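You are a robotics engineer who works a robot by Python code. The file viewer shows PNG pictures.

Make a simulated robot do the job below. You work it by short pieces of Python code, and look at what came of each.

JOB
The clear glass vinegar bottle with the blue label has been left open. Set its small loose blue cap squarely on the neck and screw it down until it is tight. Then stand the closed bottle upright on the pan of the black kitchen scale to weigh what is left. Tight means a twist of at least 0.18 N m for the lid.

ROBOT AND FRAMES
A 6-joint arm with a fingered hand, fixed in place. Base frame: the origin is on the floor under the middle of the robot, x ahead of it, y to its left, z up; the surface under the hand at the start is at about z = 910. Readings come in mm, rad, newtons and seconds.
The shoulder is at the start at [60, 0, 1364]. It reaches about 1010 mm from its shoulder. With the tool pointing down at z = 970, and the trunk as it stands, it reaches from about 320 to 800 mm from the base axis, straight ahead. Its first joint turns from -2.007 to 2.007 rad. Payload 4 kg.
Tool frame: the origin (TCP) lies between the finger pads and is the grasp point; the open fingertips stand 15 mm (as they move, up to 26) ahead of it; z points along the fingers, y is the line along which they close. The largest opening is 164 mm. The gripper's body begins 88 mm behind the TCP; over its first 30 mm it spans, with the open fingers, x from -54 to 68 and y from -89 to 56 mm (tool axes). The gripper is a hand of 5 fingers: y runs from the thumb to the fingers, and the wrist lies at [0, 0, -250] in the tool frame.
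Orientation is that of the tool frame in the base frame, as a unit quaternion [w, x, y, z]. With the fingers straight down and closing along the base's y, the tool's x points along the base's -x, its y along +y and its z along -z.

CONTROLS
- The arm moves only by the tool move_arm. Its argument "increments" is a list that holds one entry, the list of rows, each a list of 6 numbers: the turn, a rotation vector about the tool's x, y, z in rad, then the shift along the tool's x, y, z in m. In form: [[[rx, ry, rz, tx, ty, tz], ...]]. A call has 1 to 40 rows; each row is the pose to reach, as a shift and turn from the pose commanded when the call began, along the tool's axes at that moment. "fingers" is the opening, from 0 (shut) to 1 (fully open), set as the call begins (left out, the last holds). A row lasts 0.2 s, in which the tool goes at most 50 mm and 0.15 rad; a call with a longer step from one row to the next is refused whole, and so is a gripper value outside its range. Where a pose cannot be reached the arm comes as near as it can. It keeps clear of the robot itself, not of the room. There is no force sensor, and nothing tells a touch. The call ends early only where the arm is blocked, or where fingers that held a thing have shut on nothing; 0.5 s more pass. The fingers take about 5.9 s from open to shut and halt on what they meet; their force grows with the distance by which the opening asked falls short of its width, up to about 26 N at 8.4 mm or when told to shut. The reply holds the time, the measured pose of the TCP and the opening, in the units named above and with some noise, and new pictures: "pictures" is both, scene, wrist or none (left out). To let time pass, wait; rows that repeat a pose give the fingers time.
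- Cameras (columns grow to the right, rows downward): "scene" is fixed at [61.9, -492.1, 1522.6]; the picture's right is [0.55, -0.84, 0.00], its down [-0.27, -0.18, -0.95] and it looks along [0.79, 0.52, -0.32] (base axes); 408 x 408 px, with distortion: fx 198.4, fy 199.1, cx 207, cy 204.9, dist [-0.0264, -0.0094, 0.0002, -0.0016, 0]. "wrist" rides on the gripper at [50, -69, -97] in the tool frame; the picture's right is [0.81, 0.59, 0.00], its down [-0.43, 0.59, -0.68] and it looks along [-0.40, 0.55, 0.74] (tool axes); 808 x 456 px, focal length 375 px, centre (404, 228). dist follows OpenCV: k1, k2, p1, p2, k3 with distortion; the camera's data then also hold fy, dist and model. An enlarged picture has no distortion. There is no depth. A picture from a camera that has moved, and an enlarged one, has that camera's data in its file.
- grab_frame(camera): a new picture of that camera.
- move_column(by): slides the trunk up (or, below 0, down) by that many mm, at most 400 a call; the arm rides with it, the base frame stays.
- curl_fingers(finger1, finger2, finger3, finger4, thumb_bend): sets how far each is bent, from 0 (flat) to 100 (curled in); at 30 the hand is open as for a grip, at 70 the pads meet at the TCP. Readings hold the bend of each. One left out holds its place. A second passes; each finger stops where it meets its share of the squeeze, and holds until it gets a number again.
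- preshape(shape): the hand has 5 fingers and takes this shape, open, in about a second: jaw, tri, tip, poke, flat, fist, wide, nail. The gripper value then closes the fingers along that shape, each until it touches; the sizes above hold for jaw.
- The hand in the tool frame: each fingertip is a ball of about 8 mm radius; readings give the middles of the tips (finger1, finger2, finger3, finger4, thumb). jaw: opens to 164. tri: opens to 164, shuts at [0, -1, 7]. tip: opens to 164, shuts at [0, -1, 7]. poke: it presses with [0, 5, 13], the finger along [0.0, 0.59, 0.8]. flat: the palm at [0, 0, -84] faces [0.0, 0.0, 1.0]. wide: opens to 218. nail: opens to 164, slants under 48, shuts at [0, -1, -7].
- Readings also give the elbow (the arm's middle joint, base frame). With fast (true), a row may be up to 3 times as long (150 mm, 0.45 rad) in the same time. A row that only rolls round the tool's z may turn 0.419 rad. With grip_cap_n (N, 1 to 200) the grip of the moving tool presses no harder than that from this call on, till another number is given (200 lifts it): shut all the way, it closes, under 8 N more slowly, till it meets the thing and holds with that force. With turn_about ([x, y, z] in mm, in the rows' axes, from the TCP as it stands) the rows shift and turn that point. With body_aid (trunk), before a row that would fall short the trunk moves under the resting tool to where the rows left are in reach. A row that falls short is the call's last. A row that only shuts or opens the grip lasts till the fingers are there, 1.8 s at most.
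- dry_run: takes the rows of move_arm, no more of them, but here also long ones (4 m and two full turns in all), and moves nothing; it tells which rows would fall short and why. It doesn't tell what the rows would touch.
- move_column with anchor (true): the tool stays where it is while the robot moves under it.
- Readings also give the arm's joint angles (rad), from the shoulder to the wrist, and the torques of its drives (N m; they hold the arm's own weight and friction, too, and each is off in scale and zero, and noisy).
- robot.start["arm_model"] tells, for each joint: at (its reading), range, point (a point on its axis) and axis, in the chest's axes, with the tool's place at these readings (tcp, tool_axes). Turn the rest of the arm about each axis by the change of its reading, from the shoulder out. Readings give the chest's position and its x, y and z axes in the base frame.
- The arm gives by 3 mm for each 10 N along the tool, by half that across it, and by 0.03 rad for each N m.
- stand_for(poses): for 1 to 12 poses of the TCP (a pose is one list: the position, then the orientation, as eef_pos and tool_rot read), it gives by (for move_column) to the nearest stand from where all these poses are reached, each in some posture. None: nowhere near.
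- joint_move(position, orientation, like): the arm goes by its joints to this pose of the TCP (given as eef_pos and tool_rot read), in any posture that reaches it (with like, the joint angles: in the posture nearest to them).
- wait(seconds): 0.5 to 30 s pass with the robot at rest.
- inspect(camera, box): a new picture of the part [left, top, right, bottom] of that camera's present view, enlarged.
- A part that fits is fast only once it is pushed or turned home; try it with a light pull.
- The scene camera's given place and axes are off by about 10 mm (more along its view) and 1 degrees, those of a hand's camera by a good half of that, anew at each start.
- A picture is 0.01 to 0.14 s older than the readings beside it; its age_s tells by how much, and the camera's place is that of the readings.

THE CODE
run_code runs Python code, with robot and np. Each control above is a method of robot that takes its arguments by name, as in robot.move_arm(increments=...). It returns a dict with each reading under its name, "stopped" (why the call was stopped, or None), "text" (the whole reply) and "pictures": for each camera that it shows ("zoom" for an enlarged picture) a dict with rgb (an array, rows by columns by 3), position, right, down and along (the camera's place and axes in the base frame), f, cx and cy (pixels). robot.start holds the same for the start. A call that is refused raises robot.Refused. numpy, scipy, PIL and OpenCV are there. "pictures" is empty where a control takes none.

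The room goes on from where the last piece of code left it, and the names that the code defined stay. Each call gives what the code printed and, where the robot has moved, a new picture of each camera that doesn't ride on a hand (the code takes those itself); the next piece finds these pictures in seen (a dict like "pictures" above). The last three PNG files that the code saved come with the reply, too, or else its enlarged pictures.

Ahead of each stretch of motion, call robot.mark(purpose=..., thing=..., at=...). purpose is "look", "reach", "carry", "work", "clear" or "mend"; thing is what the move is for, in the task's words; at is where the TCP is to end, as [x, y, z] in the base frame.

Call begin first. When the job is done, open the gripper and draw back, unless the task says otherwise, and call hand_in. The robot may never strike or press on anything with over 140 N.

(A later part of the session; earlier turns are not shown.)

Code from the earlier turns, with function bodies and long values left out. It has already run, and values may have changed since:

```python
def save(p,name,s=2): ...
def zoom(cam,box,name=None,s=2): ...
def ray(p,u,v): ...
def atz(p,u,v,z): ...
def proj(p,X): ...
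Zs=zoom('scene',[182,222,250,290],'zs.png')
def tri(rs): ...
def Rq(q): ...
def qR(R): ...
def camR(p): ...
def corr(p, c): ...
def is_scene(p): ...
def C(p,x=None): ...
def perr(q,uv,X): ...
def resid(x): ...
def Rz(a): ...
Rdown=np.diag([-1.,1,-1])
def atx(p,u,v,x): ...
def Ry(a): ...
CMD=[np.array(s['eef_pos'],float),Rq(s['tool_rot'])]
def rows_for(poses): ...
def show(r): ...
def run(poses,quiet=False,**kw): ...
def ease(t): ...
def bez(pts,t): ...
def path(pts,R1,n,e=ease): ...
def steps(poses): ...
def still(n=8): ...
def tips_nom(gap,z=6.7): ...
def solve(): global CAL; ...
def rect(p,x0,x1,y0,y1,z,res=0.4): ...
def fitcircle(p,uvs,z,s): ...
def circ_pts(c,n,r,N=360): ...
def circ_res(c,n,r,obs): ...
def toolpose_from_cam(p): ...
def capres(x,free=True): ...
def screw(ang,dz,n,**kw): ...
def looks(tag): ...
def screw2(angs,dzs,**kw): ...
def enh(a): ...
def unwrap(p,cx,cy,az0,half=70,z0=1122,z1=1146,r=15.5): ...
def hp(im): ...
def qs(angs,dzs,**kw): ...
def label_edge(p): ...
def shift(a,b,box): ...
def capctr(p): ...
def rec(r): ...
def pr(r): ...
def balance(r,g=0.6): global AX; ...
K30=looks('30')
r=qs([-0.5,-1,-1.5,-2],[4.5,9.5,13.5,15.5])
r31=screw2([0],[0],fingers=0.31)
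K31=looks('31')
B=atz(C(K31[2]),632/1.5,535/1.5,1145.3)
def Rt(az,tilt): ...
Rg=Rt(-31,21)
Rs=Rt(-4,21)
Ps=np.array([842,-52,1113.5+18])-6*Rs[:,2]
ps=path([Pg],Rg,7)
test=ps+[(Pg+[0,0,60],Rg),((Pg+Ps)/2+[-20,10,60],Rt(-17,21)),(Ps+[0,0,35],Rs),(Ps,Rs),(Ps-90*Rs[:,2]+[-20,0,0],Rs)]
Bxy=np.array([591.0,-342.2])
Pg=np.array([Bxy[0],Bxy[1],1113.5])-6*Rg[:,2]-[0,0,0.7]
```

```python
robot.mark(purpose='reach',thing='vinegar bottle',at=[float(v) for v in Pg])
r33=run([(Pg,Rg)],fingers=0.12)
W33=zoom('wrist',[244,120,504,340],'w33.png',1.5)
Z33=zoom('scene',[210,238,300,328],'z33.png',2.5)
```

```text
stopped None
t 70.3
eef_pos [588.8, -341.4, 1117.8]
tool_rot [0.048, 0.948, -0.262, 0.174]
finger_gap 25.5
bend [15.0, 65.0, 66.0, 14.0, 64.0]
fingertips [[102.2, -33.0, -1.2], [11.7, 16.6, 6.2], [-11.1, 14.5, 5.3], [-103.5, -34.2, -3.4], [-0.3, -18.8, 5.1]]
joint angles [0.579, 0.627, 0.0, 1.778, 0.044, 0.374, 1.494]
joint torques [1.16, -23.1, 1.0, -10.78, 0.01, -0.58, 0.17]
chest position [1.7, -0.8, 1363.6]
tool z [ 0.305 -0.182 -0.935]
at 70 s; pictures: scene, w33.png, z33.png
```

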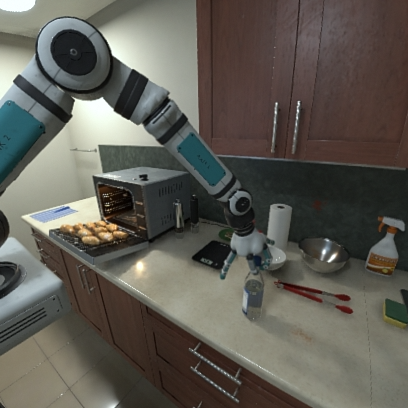

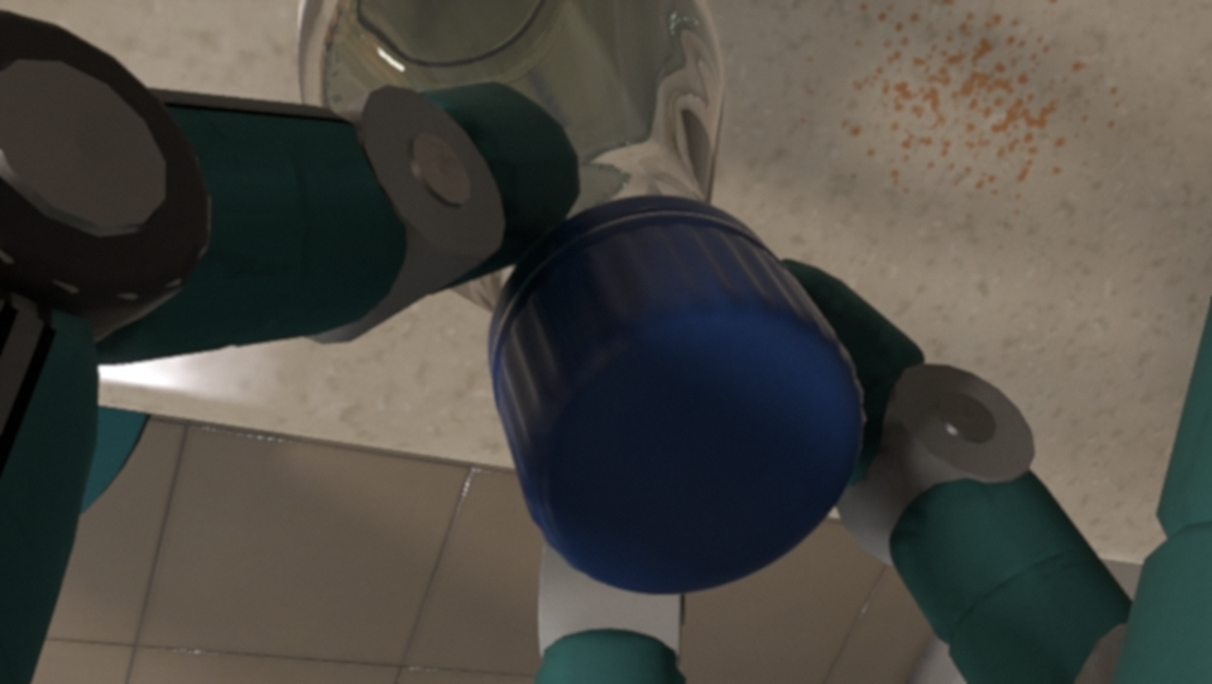

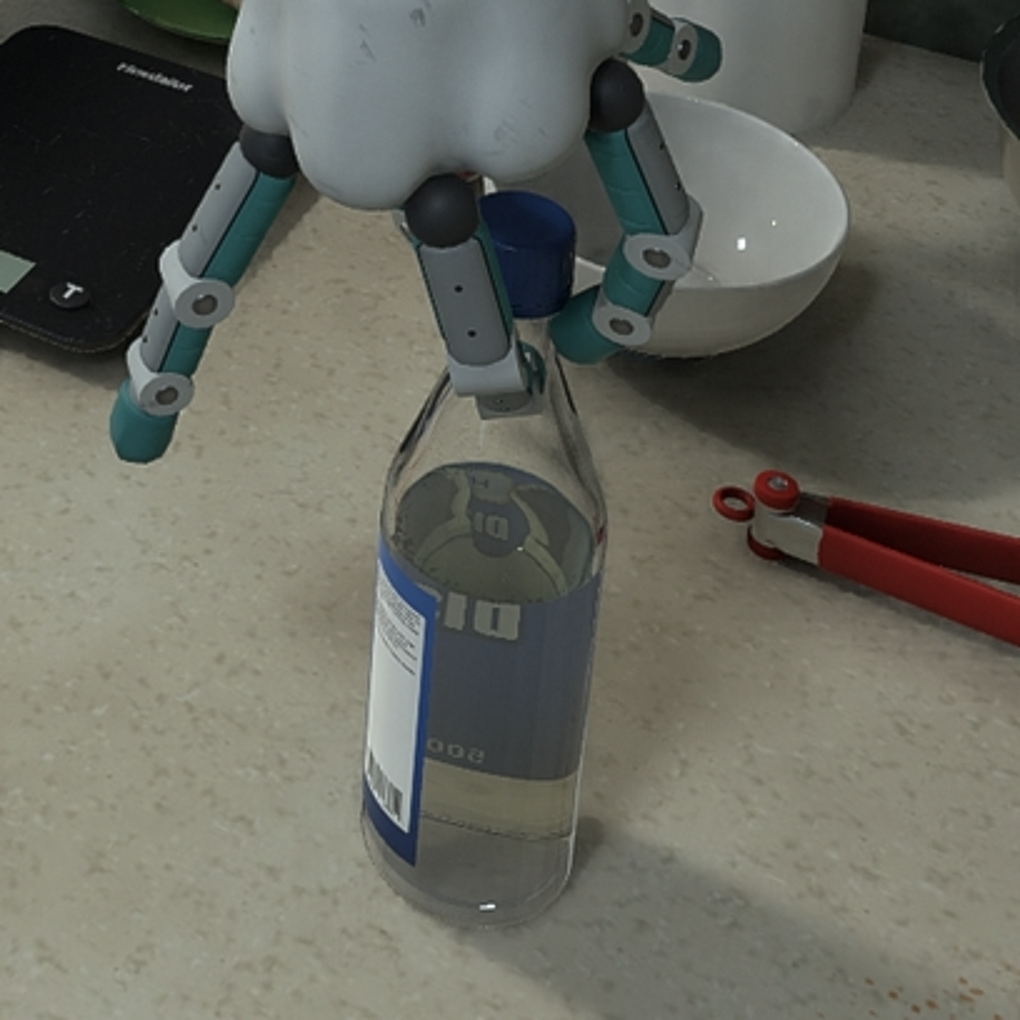

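```python
Ps=np.array([842,-50,1113.5+18])-6*Rs[:,2]-[0,0,0.7]
robot.mark(purpose='carry',thing='vinegar bottle',at=[float(v) for v in Ps])
r34=run(path([Pg+[0,0,28]],Rg,5))
W34=zoom('wrist',[244,120,504,340],'w34.png',1.5)
Z34=zoom('scene',[210,238,300,328],'z34.png',2.5)
```

```text
stopped None
t 71.6
eef_pos [588.7, -341.4, 1147.2]
tool_rot [0.047, 0.948, -0.262, 0.174]
finger_gap 24.1
bend [25.0, 65.0, 65.0, 26.0, 64.0]
fingertips [[92.0, -30.3, 3.5], [10.6, 16.4, 6.1], [-10.8, 13.9, 6.6], [-89.8, -28.5, 4.6], [0.0, -18.1, 6.2]]
joint angles [0.579, 0.572, 0.0, 1.778, 0.037, 0.428, 1.503]
joint torques [0.77, -25.86, 0.97, -13.65, -0.01, -0.99, 0.21]
chest position [2.2, -1.1, 1363.5]
tool z [ 0.305 -0.18  -0.935]
at 72 s; pictures: scene, w34.png, z34.png
```

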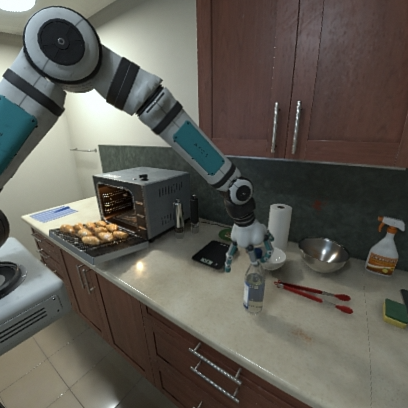

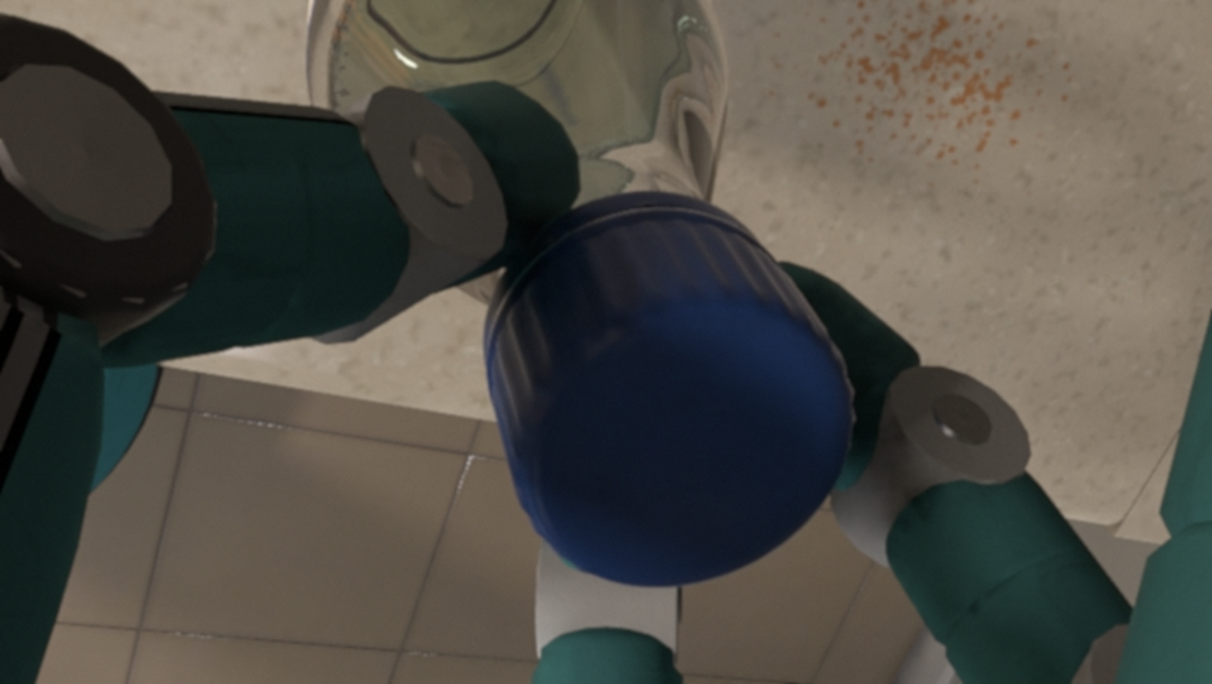

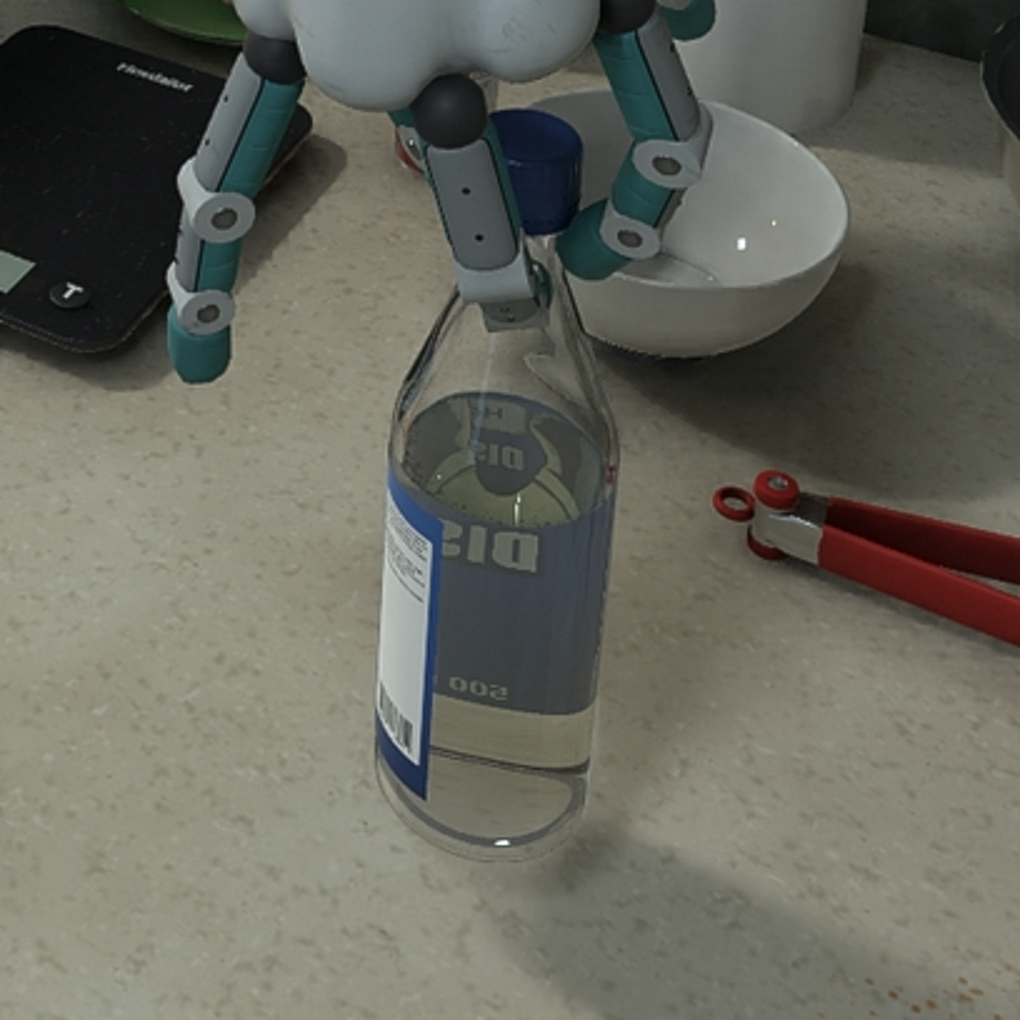

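```python
ps=path([CMD[0]+[25,35,32],Ps+[-40,-35,45],Ps+[0,0,35],Ps+[0,0,11]],Rs,19)
print(steps(ps)); print(np.array([p[0] for p in ps]).round())
d=robot.dry_run(increments=[rows_for(ps)]); print(d['text'])
assert 'every row' in d['text']
r35=run(ps,pictures='wrist')
save(r35['pictures']['wrist'],'w35.png',1.5)
W35=zoom('wrist',[244,120,504,340],'w35z.png',1.5)
Z35=zoom('scene',[172,188,262,278],'z35.png',2.5)
```

```text
(np.float64(45.949744778958355), 0.03716871903175552)
[[ 590. -340. 1147.]
 [ 593. -336. 1150.]
 [ 600. -327. 1154.]
 [ 611. -313. 1159.]
 [ 629. -291. 1164.]
 [ 652. -264. 1168.]
 [ 679. -231. 1171.]
 [ 709. -196. 1173.]
 [ 739. -162. 1174.]
 [ 766. -130. 1173.]
 [ 790. -103. 1172.]
 [ 809.  -83. 1169.]
 [ 822.  -68. 1165.]
 [ 831.  -59. 1161.]
 [ 836.  -53. 1157.]
 [ 839.  -51. 1153.]
 [ 840.  -50. 1150.]
 [ 840.  -50. 1148.]
 [ 840.  -50. 1147.]]
every row is in reach
fingertips at the last pose, as now bent (base frame): [[928.0, -26.0, 1178.0], [851.0, -67.0, 1147.0], [831.0, -64.0, 1139.0], [760.0, -16.0, 1112.0], [843.0, -32.0, 1144.0]]
stopped None
t 76.5
eef_pos [838.2, -49.8, 1148.9]
tool_rot [0.007, 0.983, -0.035, 0.182]
finger_gap 24.2
bend [27.0, 65.0, 65.0, 27.0, 64.0]
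fingertips [[89.0, -28.9, 4.9], [10.6, 16.4, 6.1], [-11.5, 14.7, 6.3], [-88.3, -29.0, 4.5], [0.0, -18.1, 6.2]]
joint angles [0.065, 0.951, 0.0, 1.098, -0.005, 0.724, 1.581]
joint torques [1.32, -34.62, 0.88, -15.16, 0.06, -1.1, 0.13]
chest position [4.7, 0.0, 1362.8]
tool z [ 0.357 -0.026 -0.934]
at 77 s; pictures: scene, w35.png, w35z.png, z35.png
```

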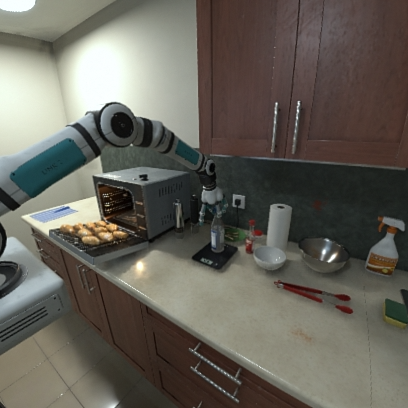

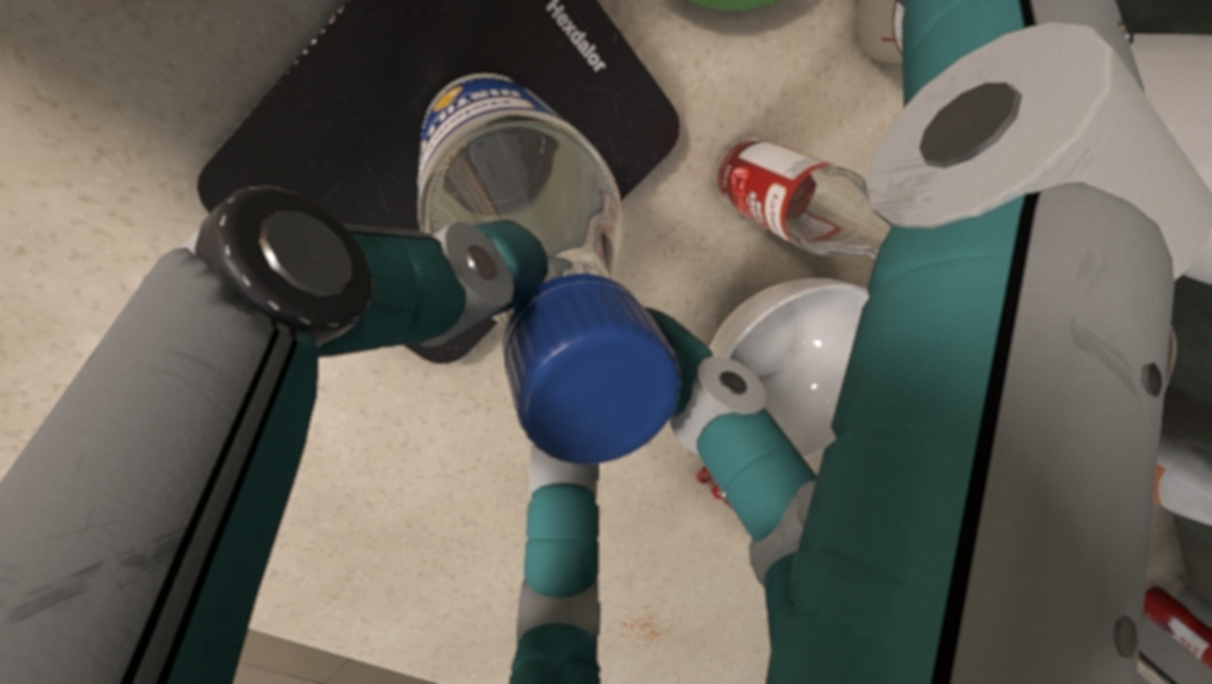

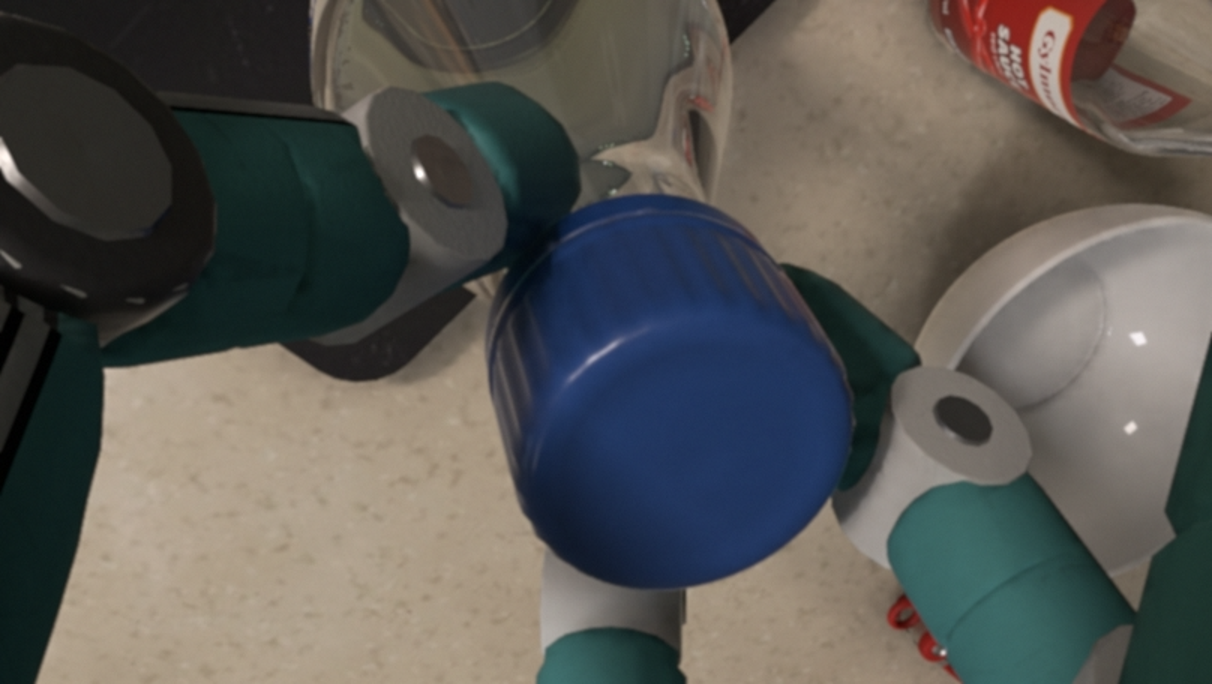

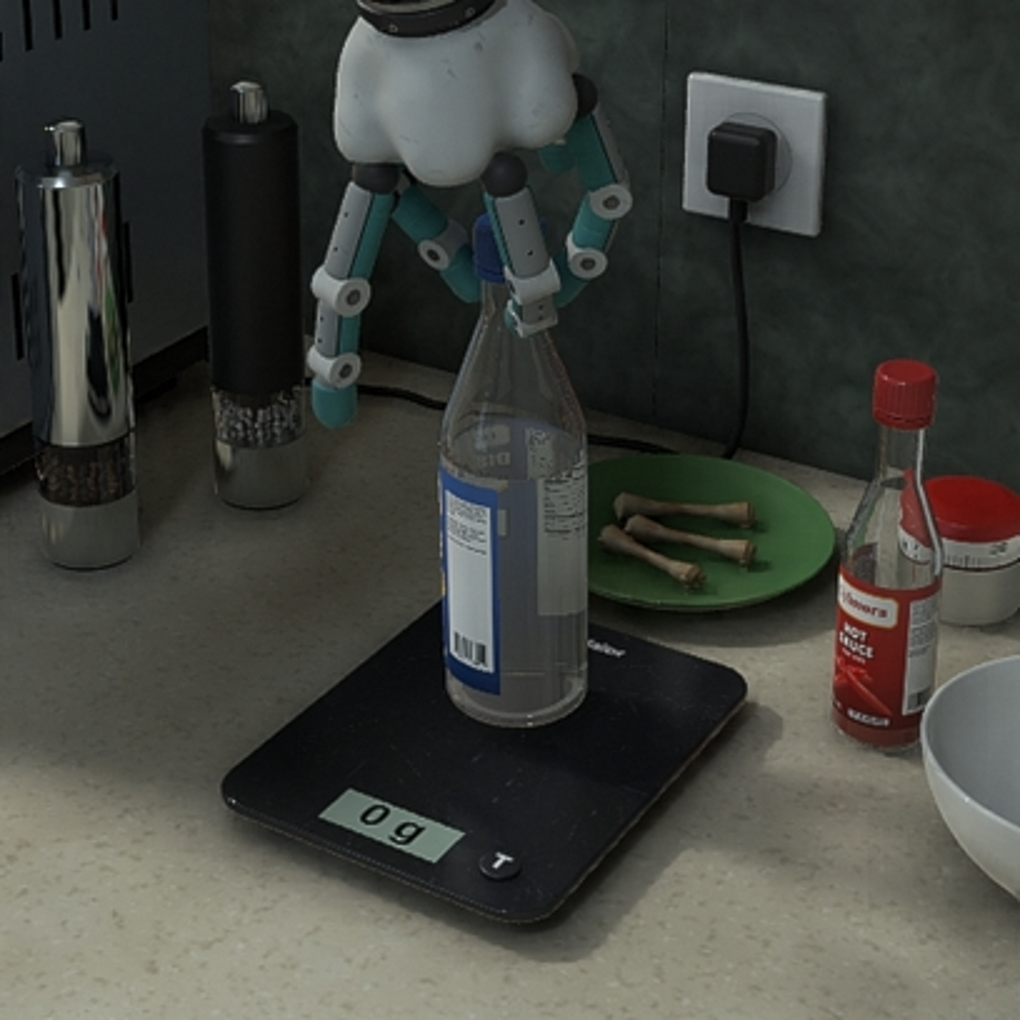

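```python
Rs2=Rt(-4,20)
r36=run(path([Ps+[1,0,-1.2]],Rs2,5))
Z36=zoom('scene',[172,188,262,278],'z36.png',2.5)
W36=zoom('wrist',[244,120,504,340],'w36z.png',1.5)
```

```text
stopped None
t 77.8
eef_pos [842.0, -50.0, 1138.6]
tool_rot [0.004, 0.984, -0.036, 0.176]
finger_gap 24.2
bend [27.0, 65.0, 65.0, 27.0, 64.0]
fingertips [[89.0, -28.9, 4.9], [10.6, 16.4, 6.1], [-11.5, 14.7, 6.3], [-88.3, -29.0, 4.5], [0.0, -18.1, 6.2]]
joint angles [0.066, 0.983, 0.0, 1.068, 0.003, 0.733, 1.576]
joint torques [1.27, -33.35, 1.16, -15.07, 0.1, -0.84, 0.14]
chest position [4.6, 0.0, 1362.9]
tool z [ 0.346 -0.021 -0.938]
at 78 s; pictures: scene, z36.png, w36z.png
```

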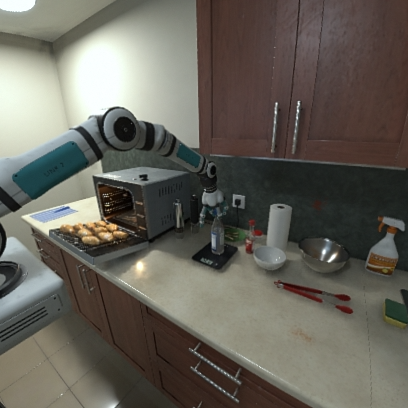

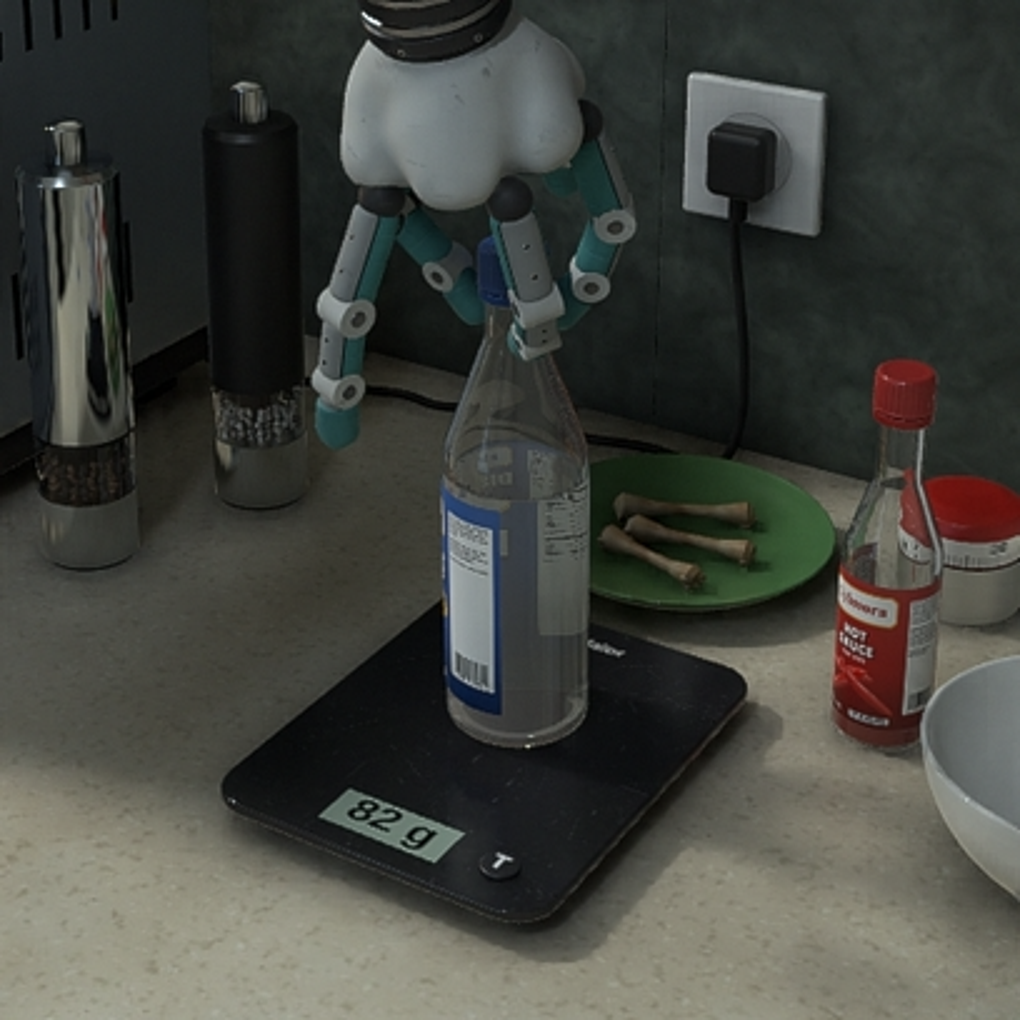

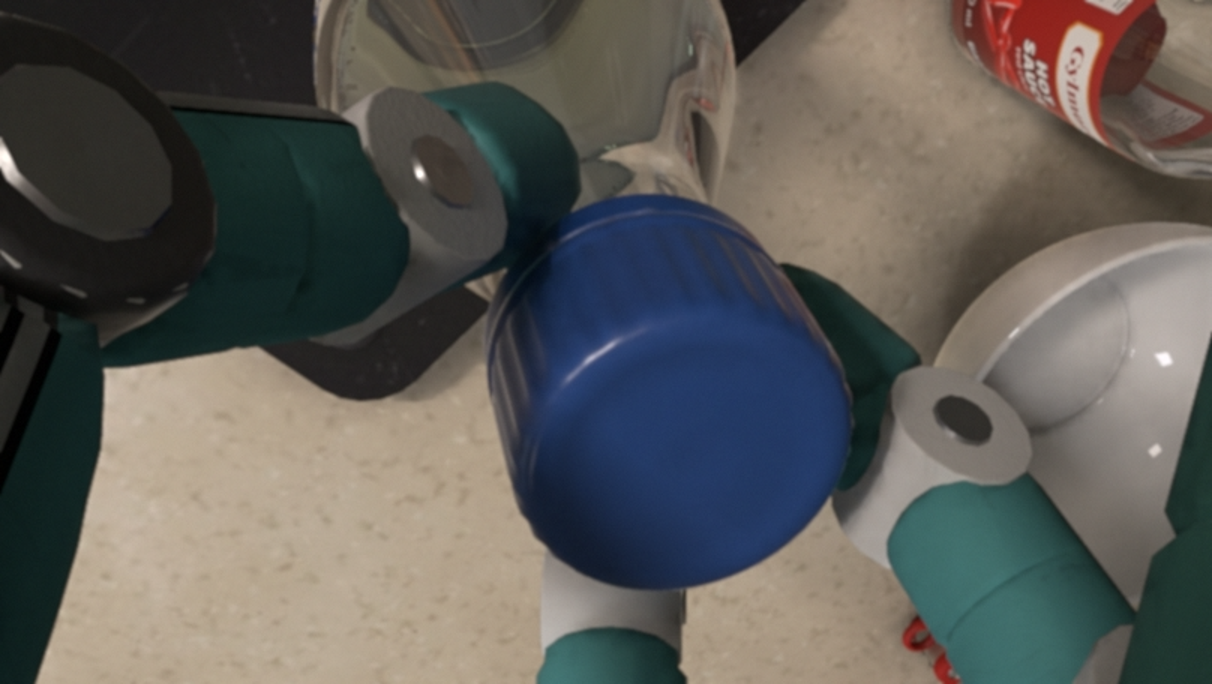

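```python
r37=run(path([CMD[0]+[0,0,-2.3]],Rs2,2),quiet=True); pr(r37)
Z37=zoom('scene',[172,188,262,278],'z37.png',2)
robot.mark(purpose='clear',thing='vinegar bottle',at=[690,-42,1240])
r38=run([(CMD[0],Rs2)],fingers=0.42,quiet=True); pr(r38)
Z38=zoom('scene',[172,188,262,278],'z38.png',2)
W38=zoom('wrist',[204,80,544,380],'w38z.png',1.5)
```

```text
78.4 None [841.7, -49.7, 1138.1] tq [0.87, -30.17, 1.02, -13.06, -0.01, -0.48, 0.19] gap 24.4 bend [27.0, 65.0, 65.0, 27.0, 64.0] ang [342.  57. 123. 198. 270.] r [93.6 19.5 17.7 92.9 18.1]
80.5 None [839.9, -49.4, 1134.8] tq [1.03, -28.48, 0.99, -11.7, 0.04, -0.37, 0.19] gap 67.0 bend [0.0, 53.0, 53.0, 4.0, 54.0] ang [342.  54. 127. 197. 271.] r [116.1  42.1  42.5 115.5  42.4]
at 80 s; pictures: scene, z37.png, z38.png, w38z.png
```

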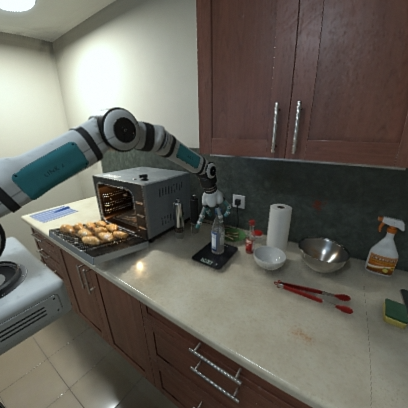

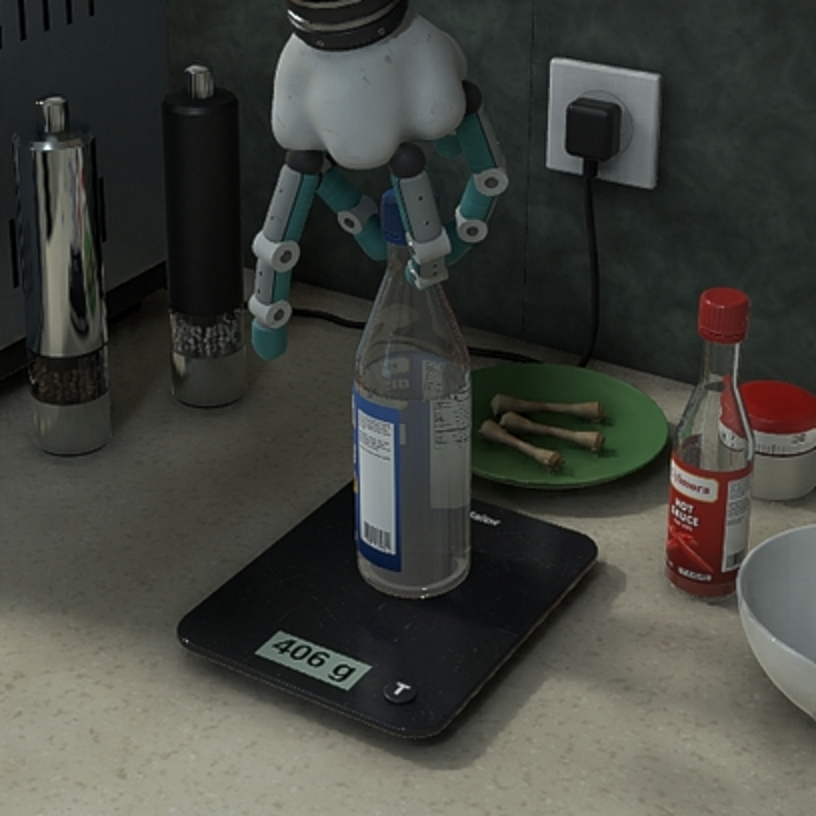

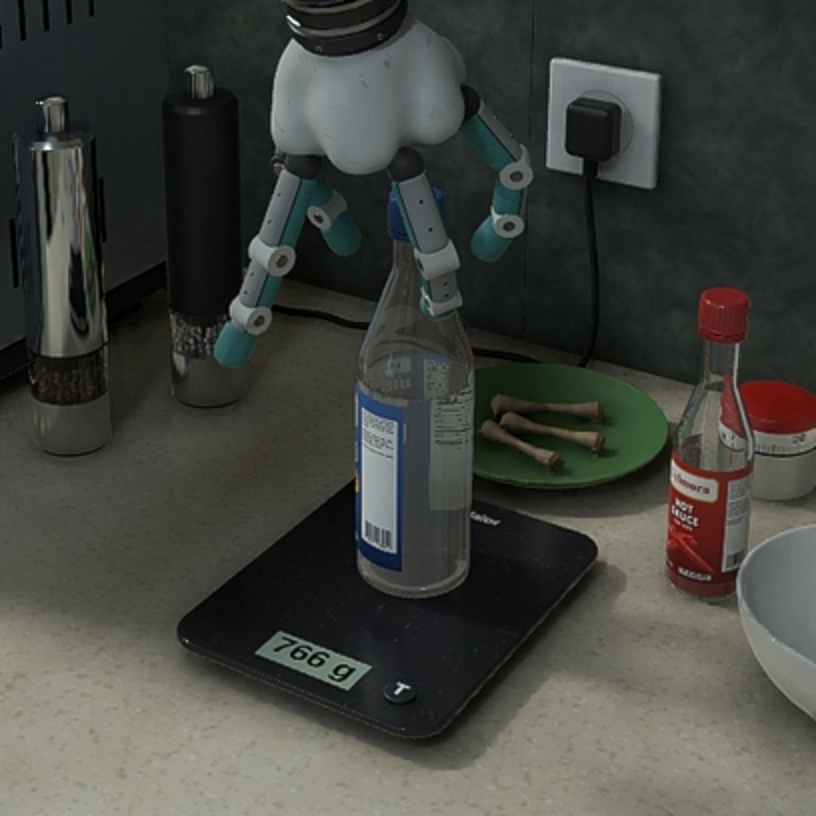

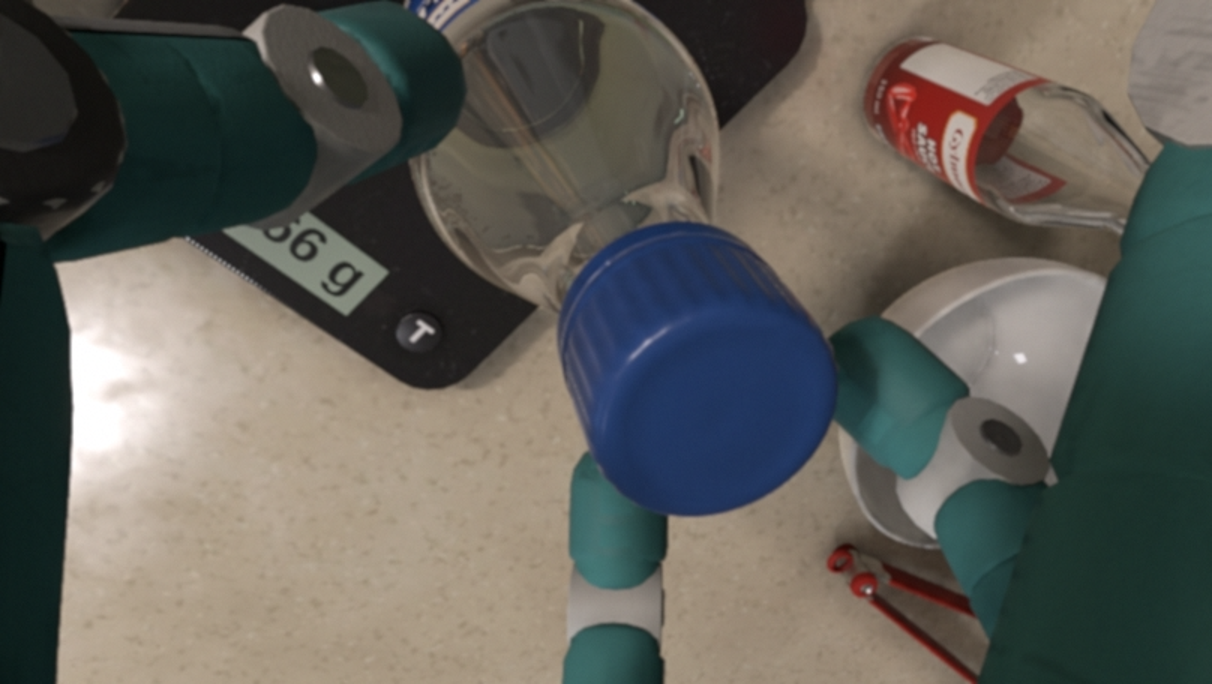

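```python
ps=path([CMD[0]+[-3,0,60],CMD[0]+[-40,2,100],[660,-40,1245]],Rs2,15)
print(steps(ps)); d=robot.dry_run(increments=[rows_for(ps)]); print(d['text']); assert 'every row' in d['text']
robot.mark(purpose='clear',thing='vinegar bottle',at=[660,-40,1245])
r39=run(ps,fingers=1.0)
Z39=zoom('scene',[172,188,262,278],'z39.png',2.5)
Z40=zoom('scene',[206,198,230,222],'z40.png',2)
Z41=zoom('scene',[130,120,408,398],'z41.png',2.5)
```

```text
(np.float64(25.66659950001799), 1.2526762584242831e-17)
every row is in reach
fingertips at the last pose, as now bent (base frame): [[762.0, -12.0, 1292.0], [683.0, -76.0, 1248.0], [636.0, -73.0, 1231.0], [556.0, 3.0, 1216.0], [665.0, 1.0, 1240.0]]
stopped None
t 84.0
eef_pos [659.0, -40.3, 1248.3]
tool_rot [0.007, 0.984, -0.034, 0.175]
finger_gap 163.5
bend [0.0, 30.0, 30.0, 0.0, 30.0]
fingertips [[112.7, -35.1, -9.7], [52.5, 72.6, 5.7], [-53.4, 73.4, 5.8], [-112.0, -37.0, -9.7], [-0.2, -89.3, 6.3]]
joint angles [0.068, 0.354, 0.0, 1.822, -0.005, 0.614, 1.578]
joint torques [1.12, -17.87, 0.93, -11.35, 0.0, -0.25, 0.19]
chest position [2.4, 1.5, 1363.1]
tool z [ 0.344 -0.026 -0.939]
at 84 s; pictures: scene, z39.png, z40.png, z41.png
```

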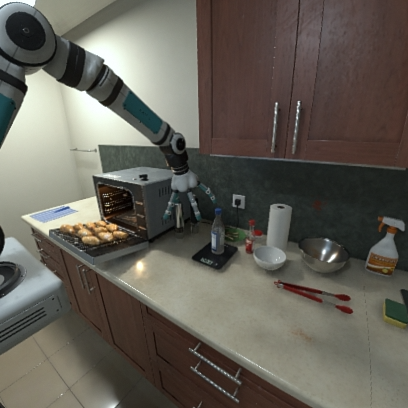

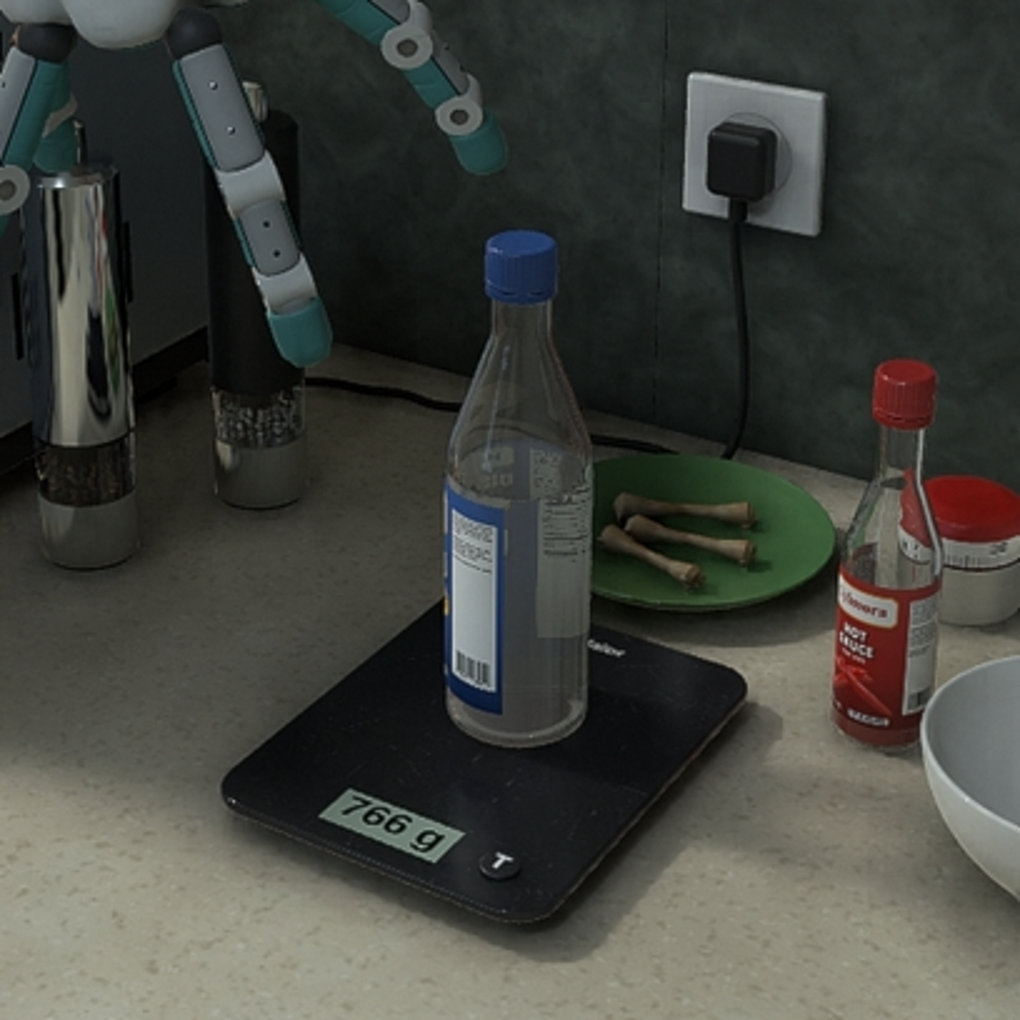

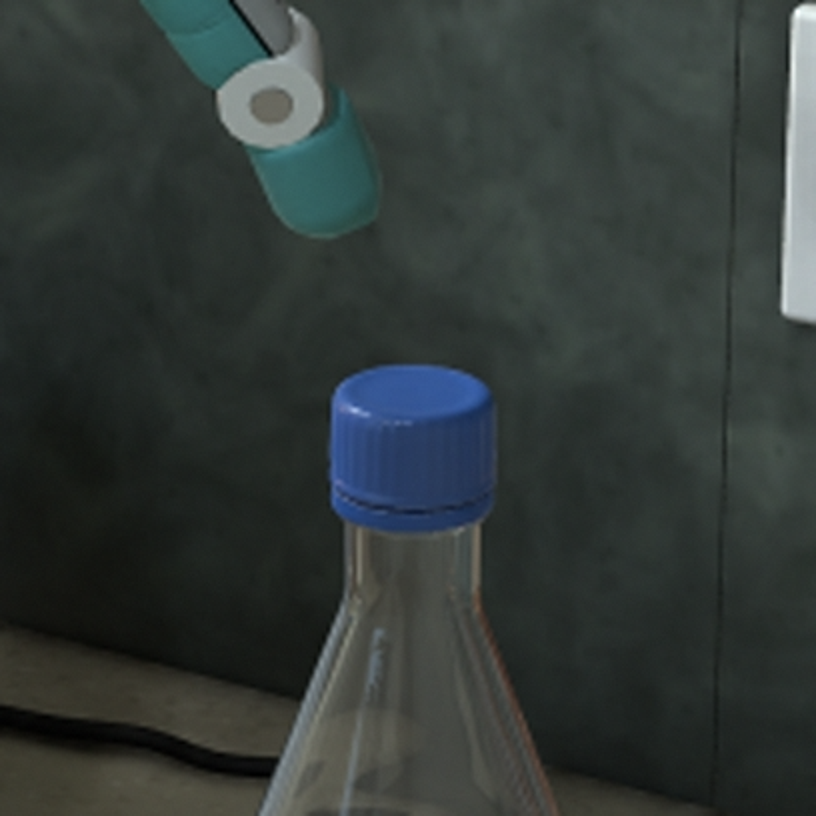

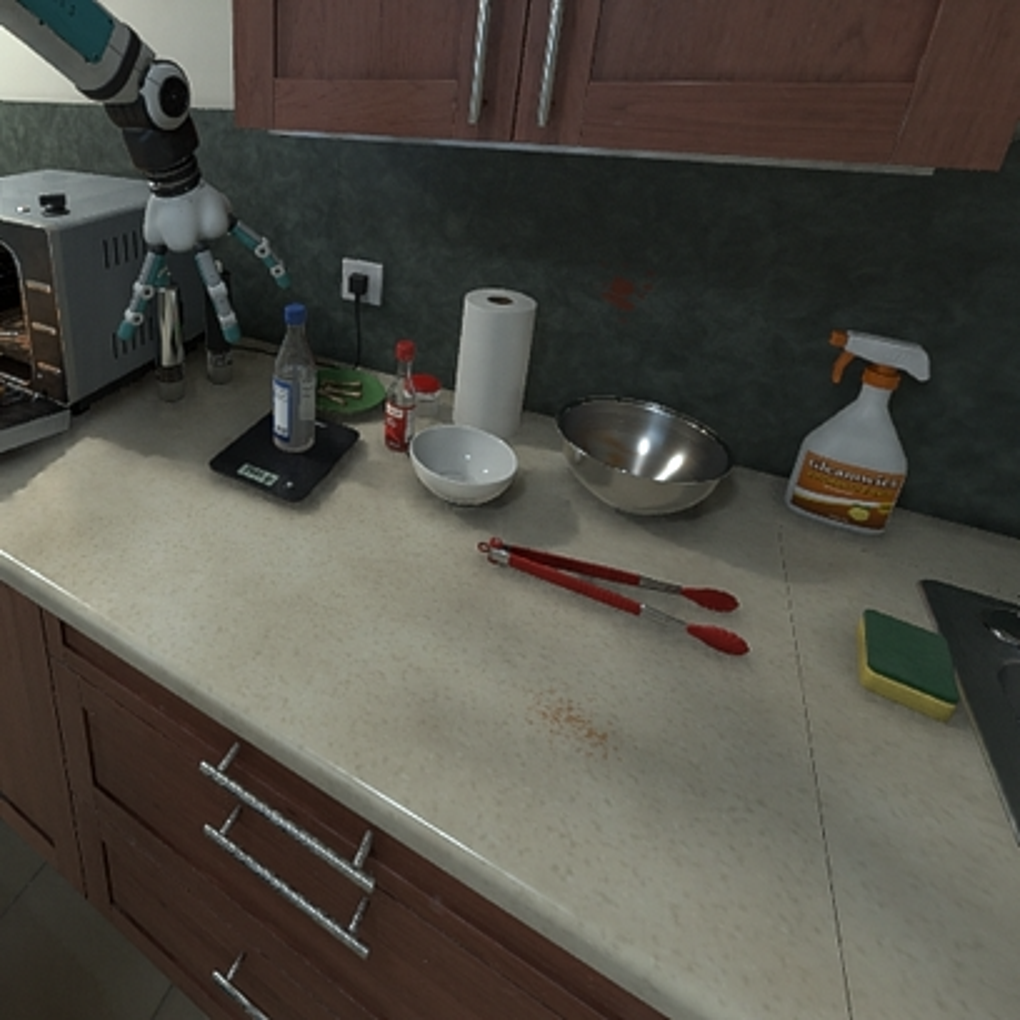

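Request:
hand_in()

```text
Handed in.
```

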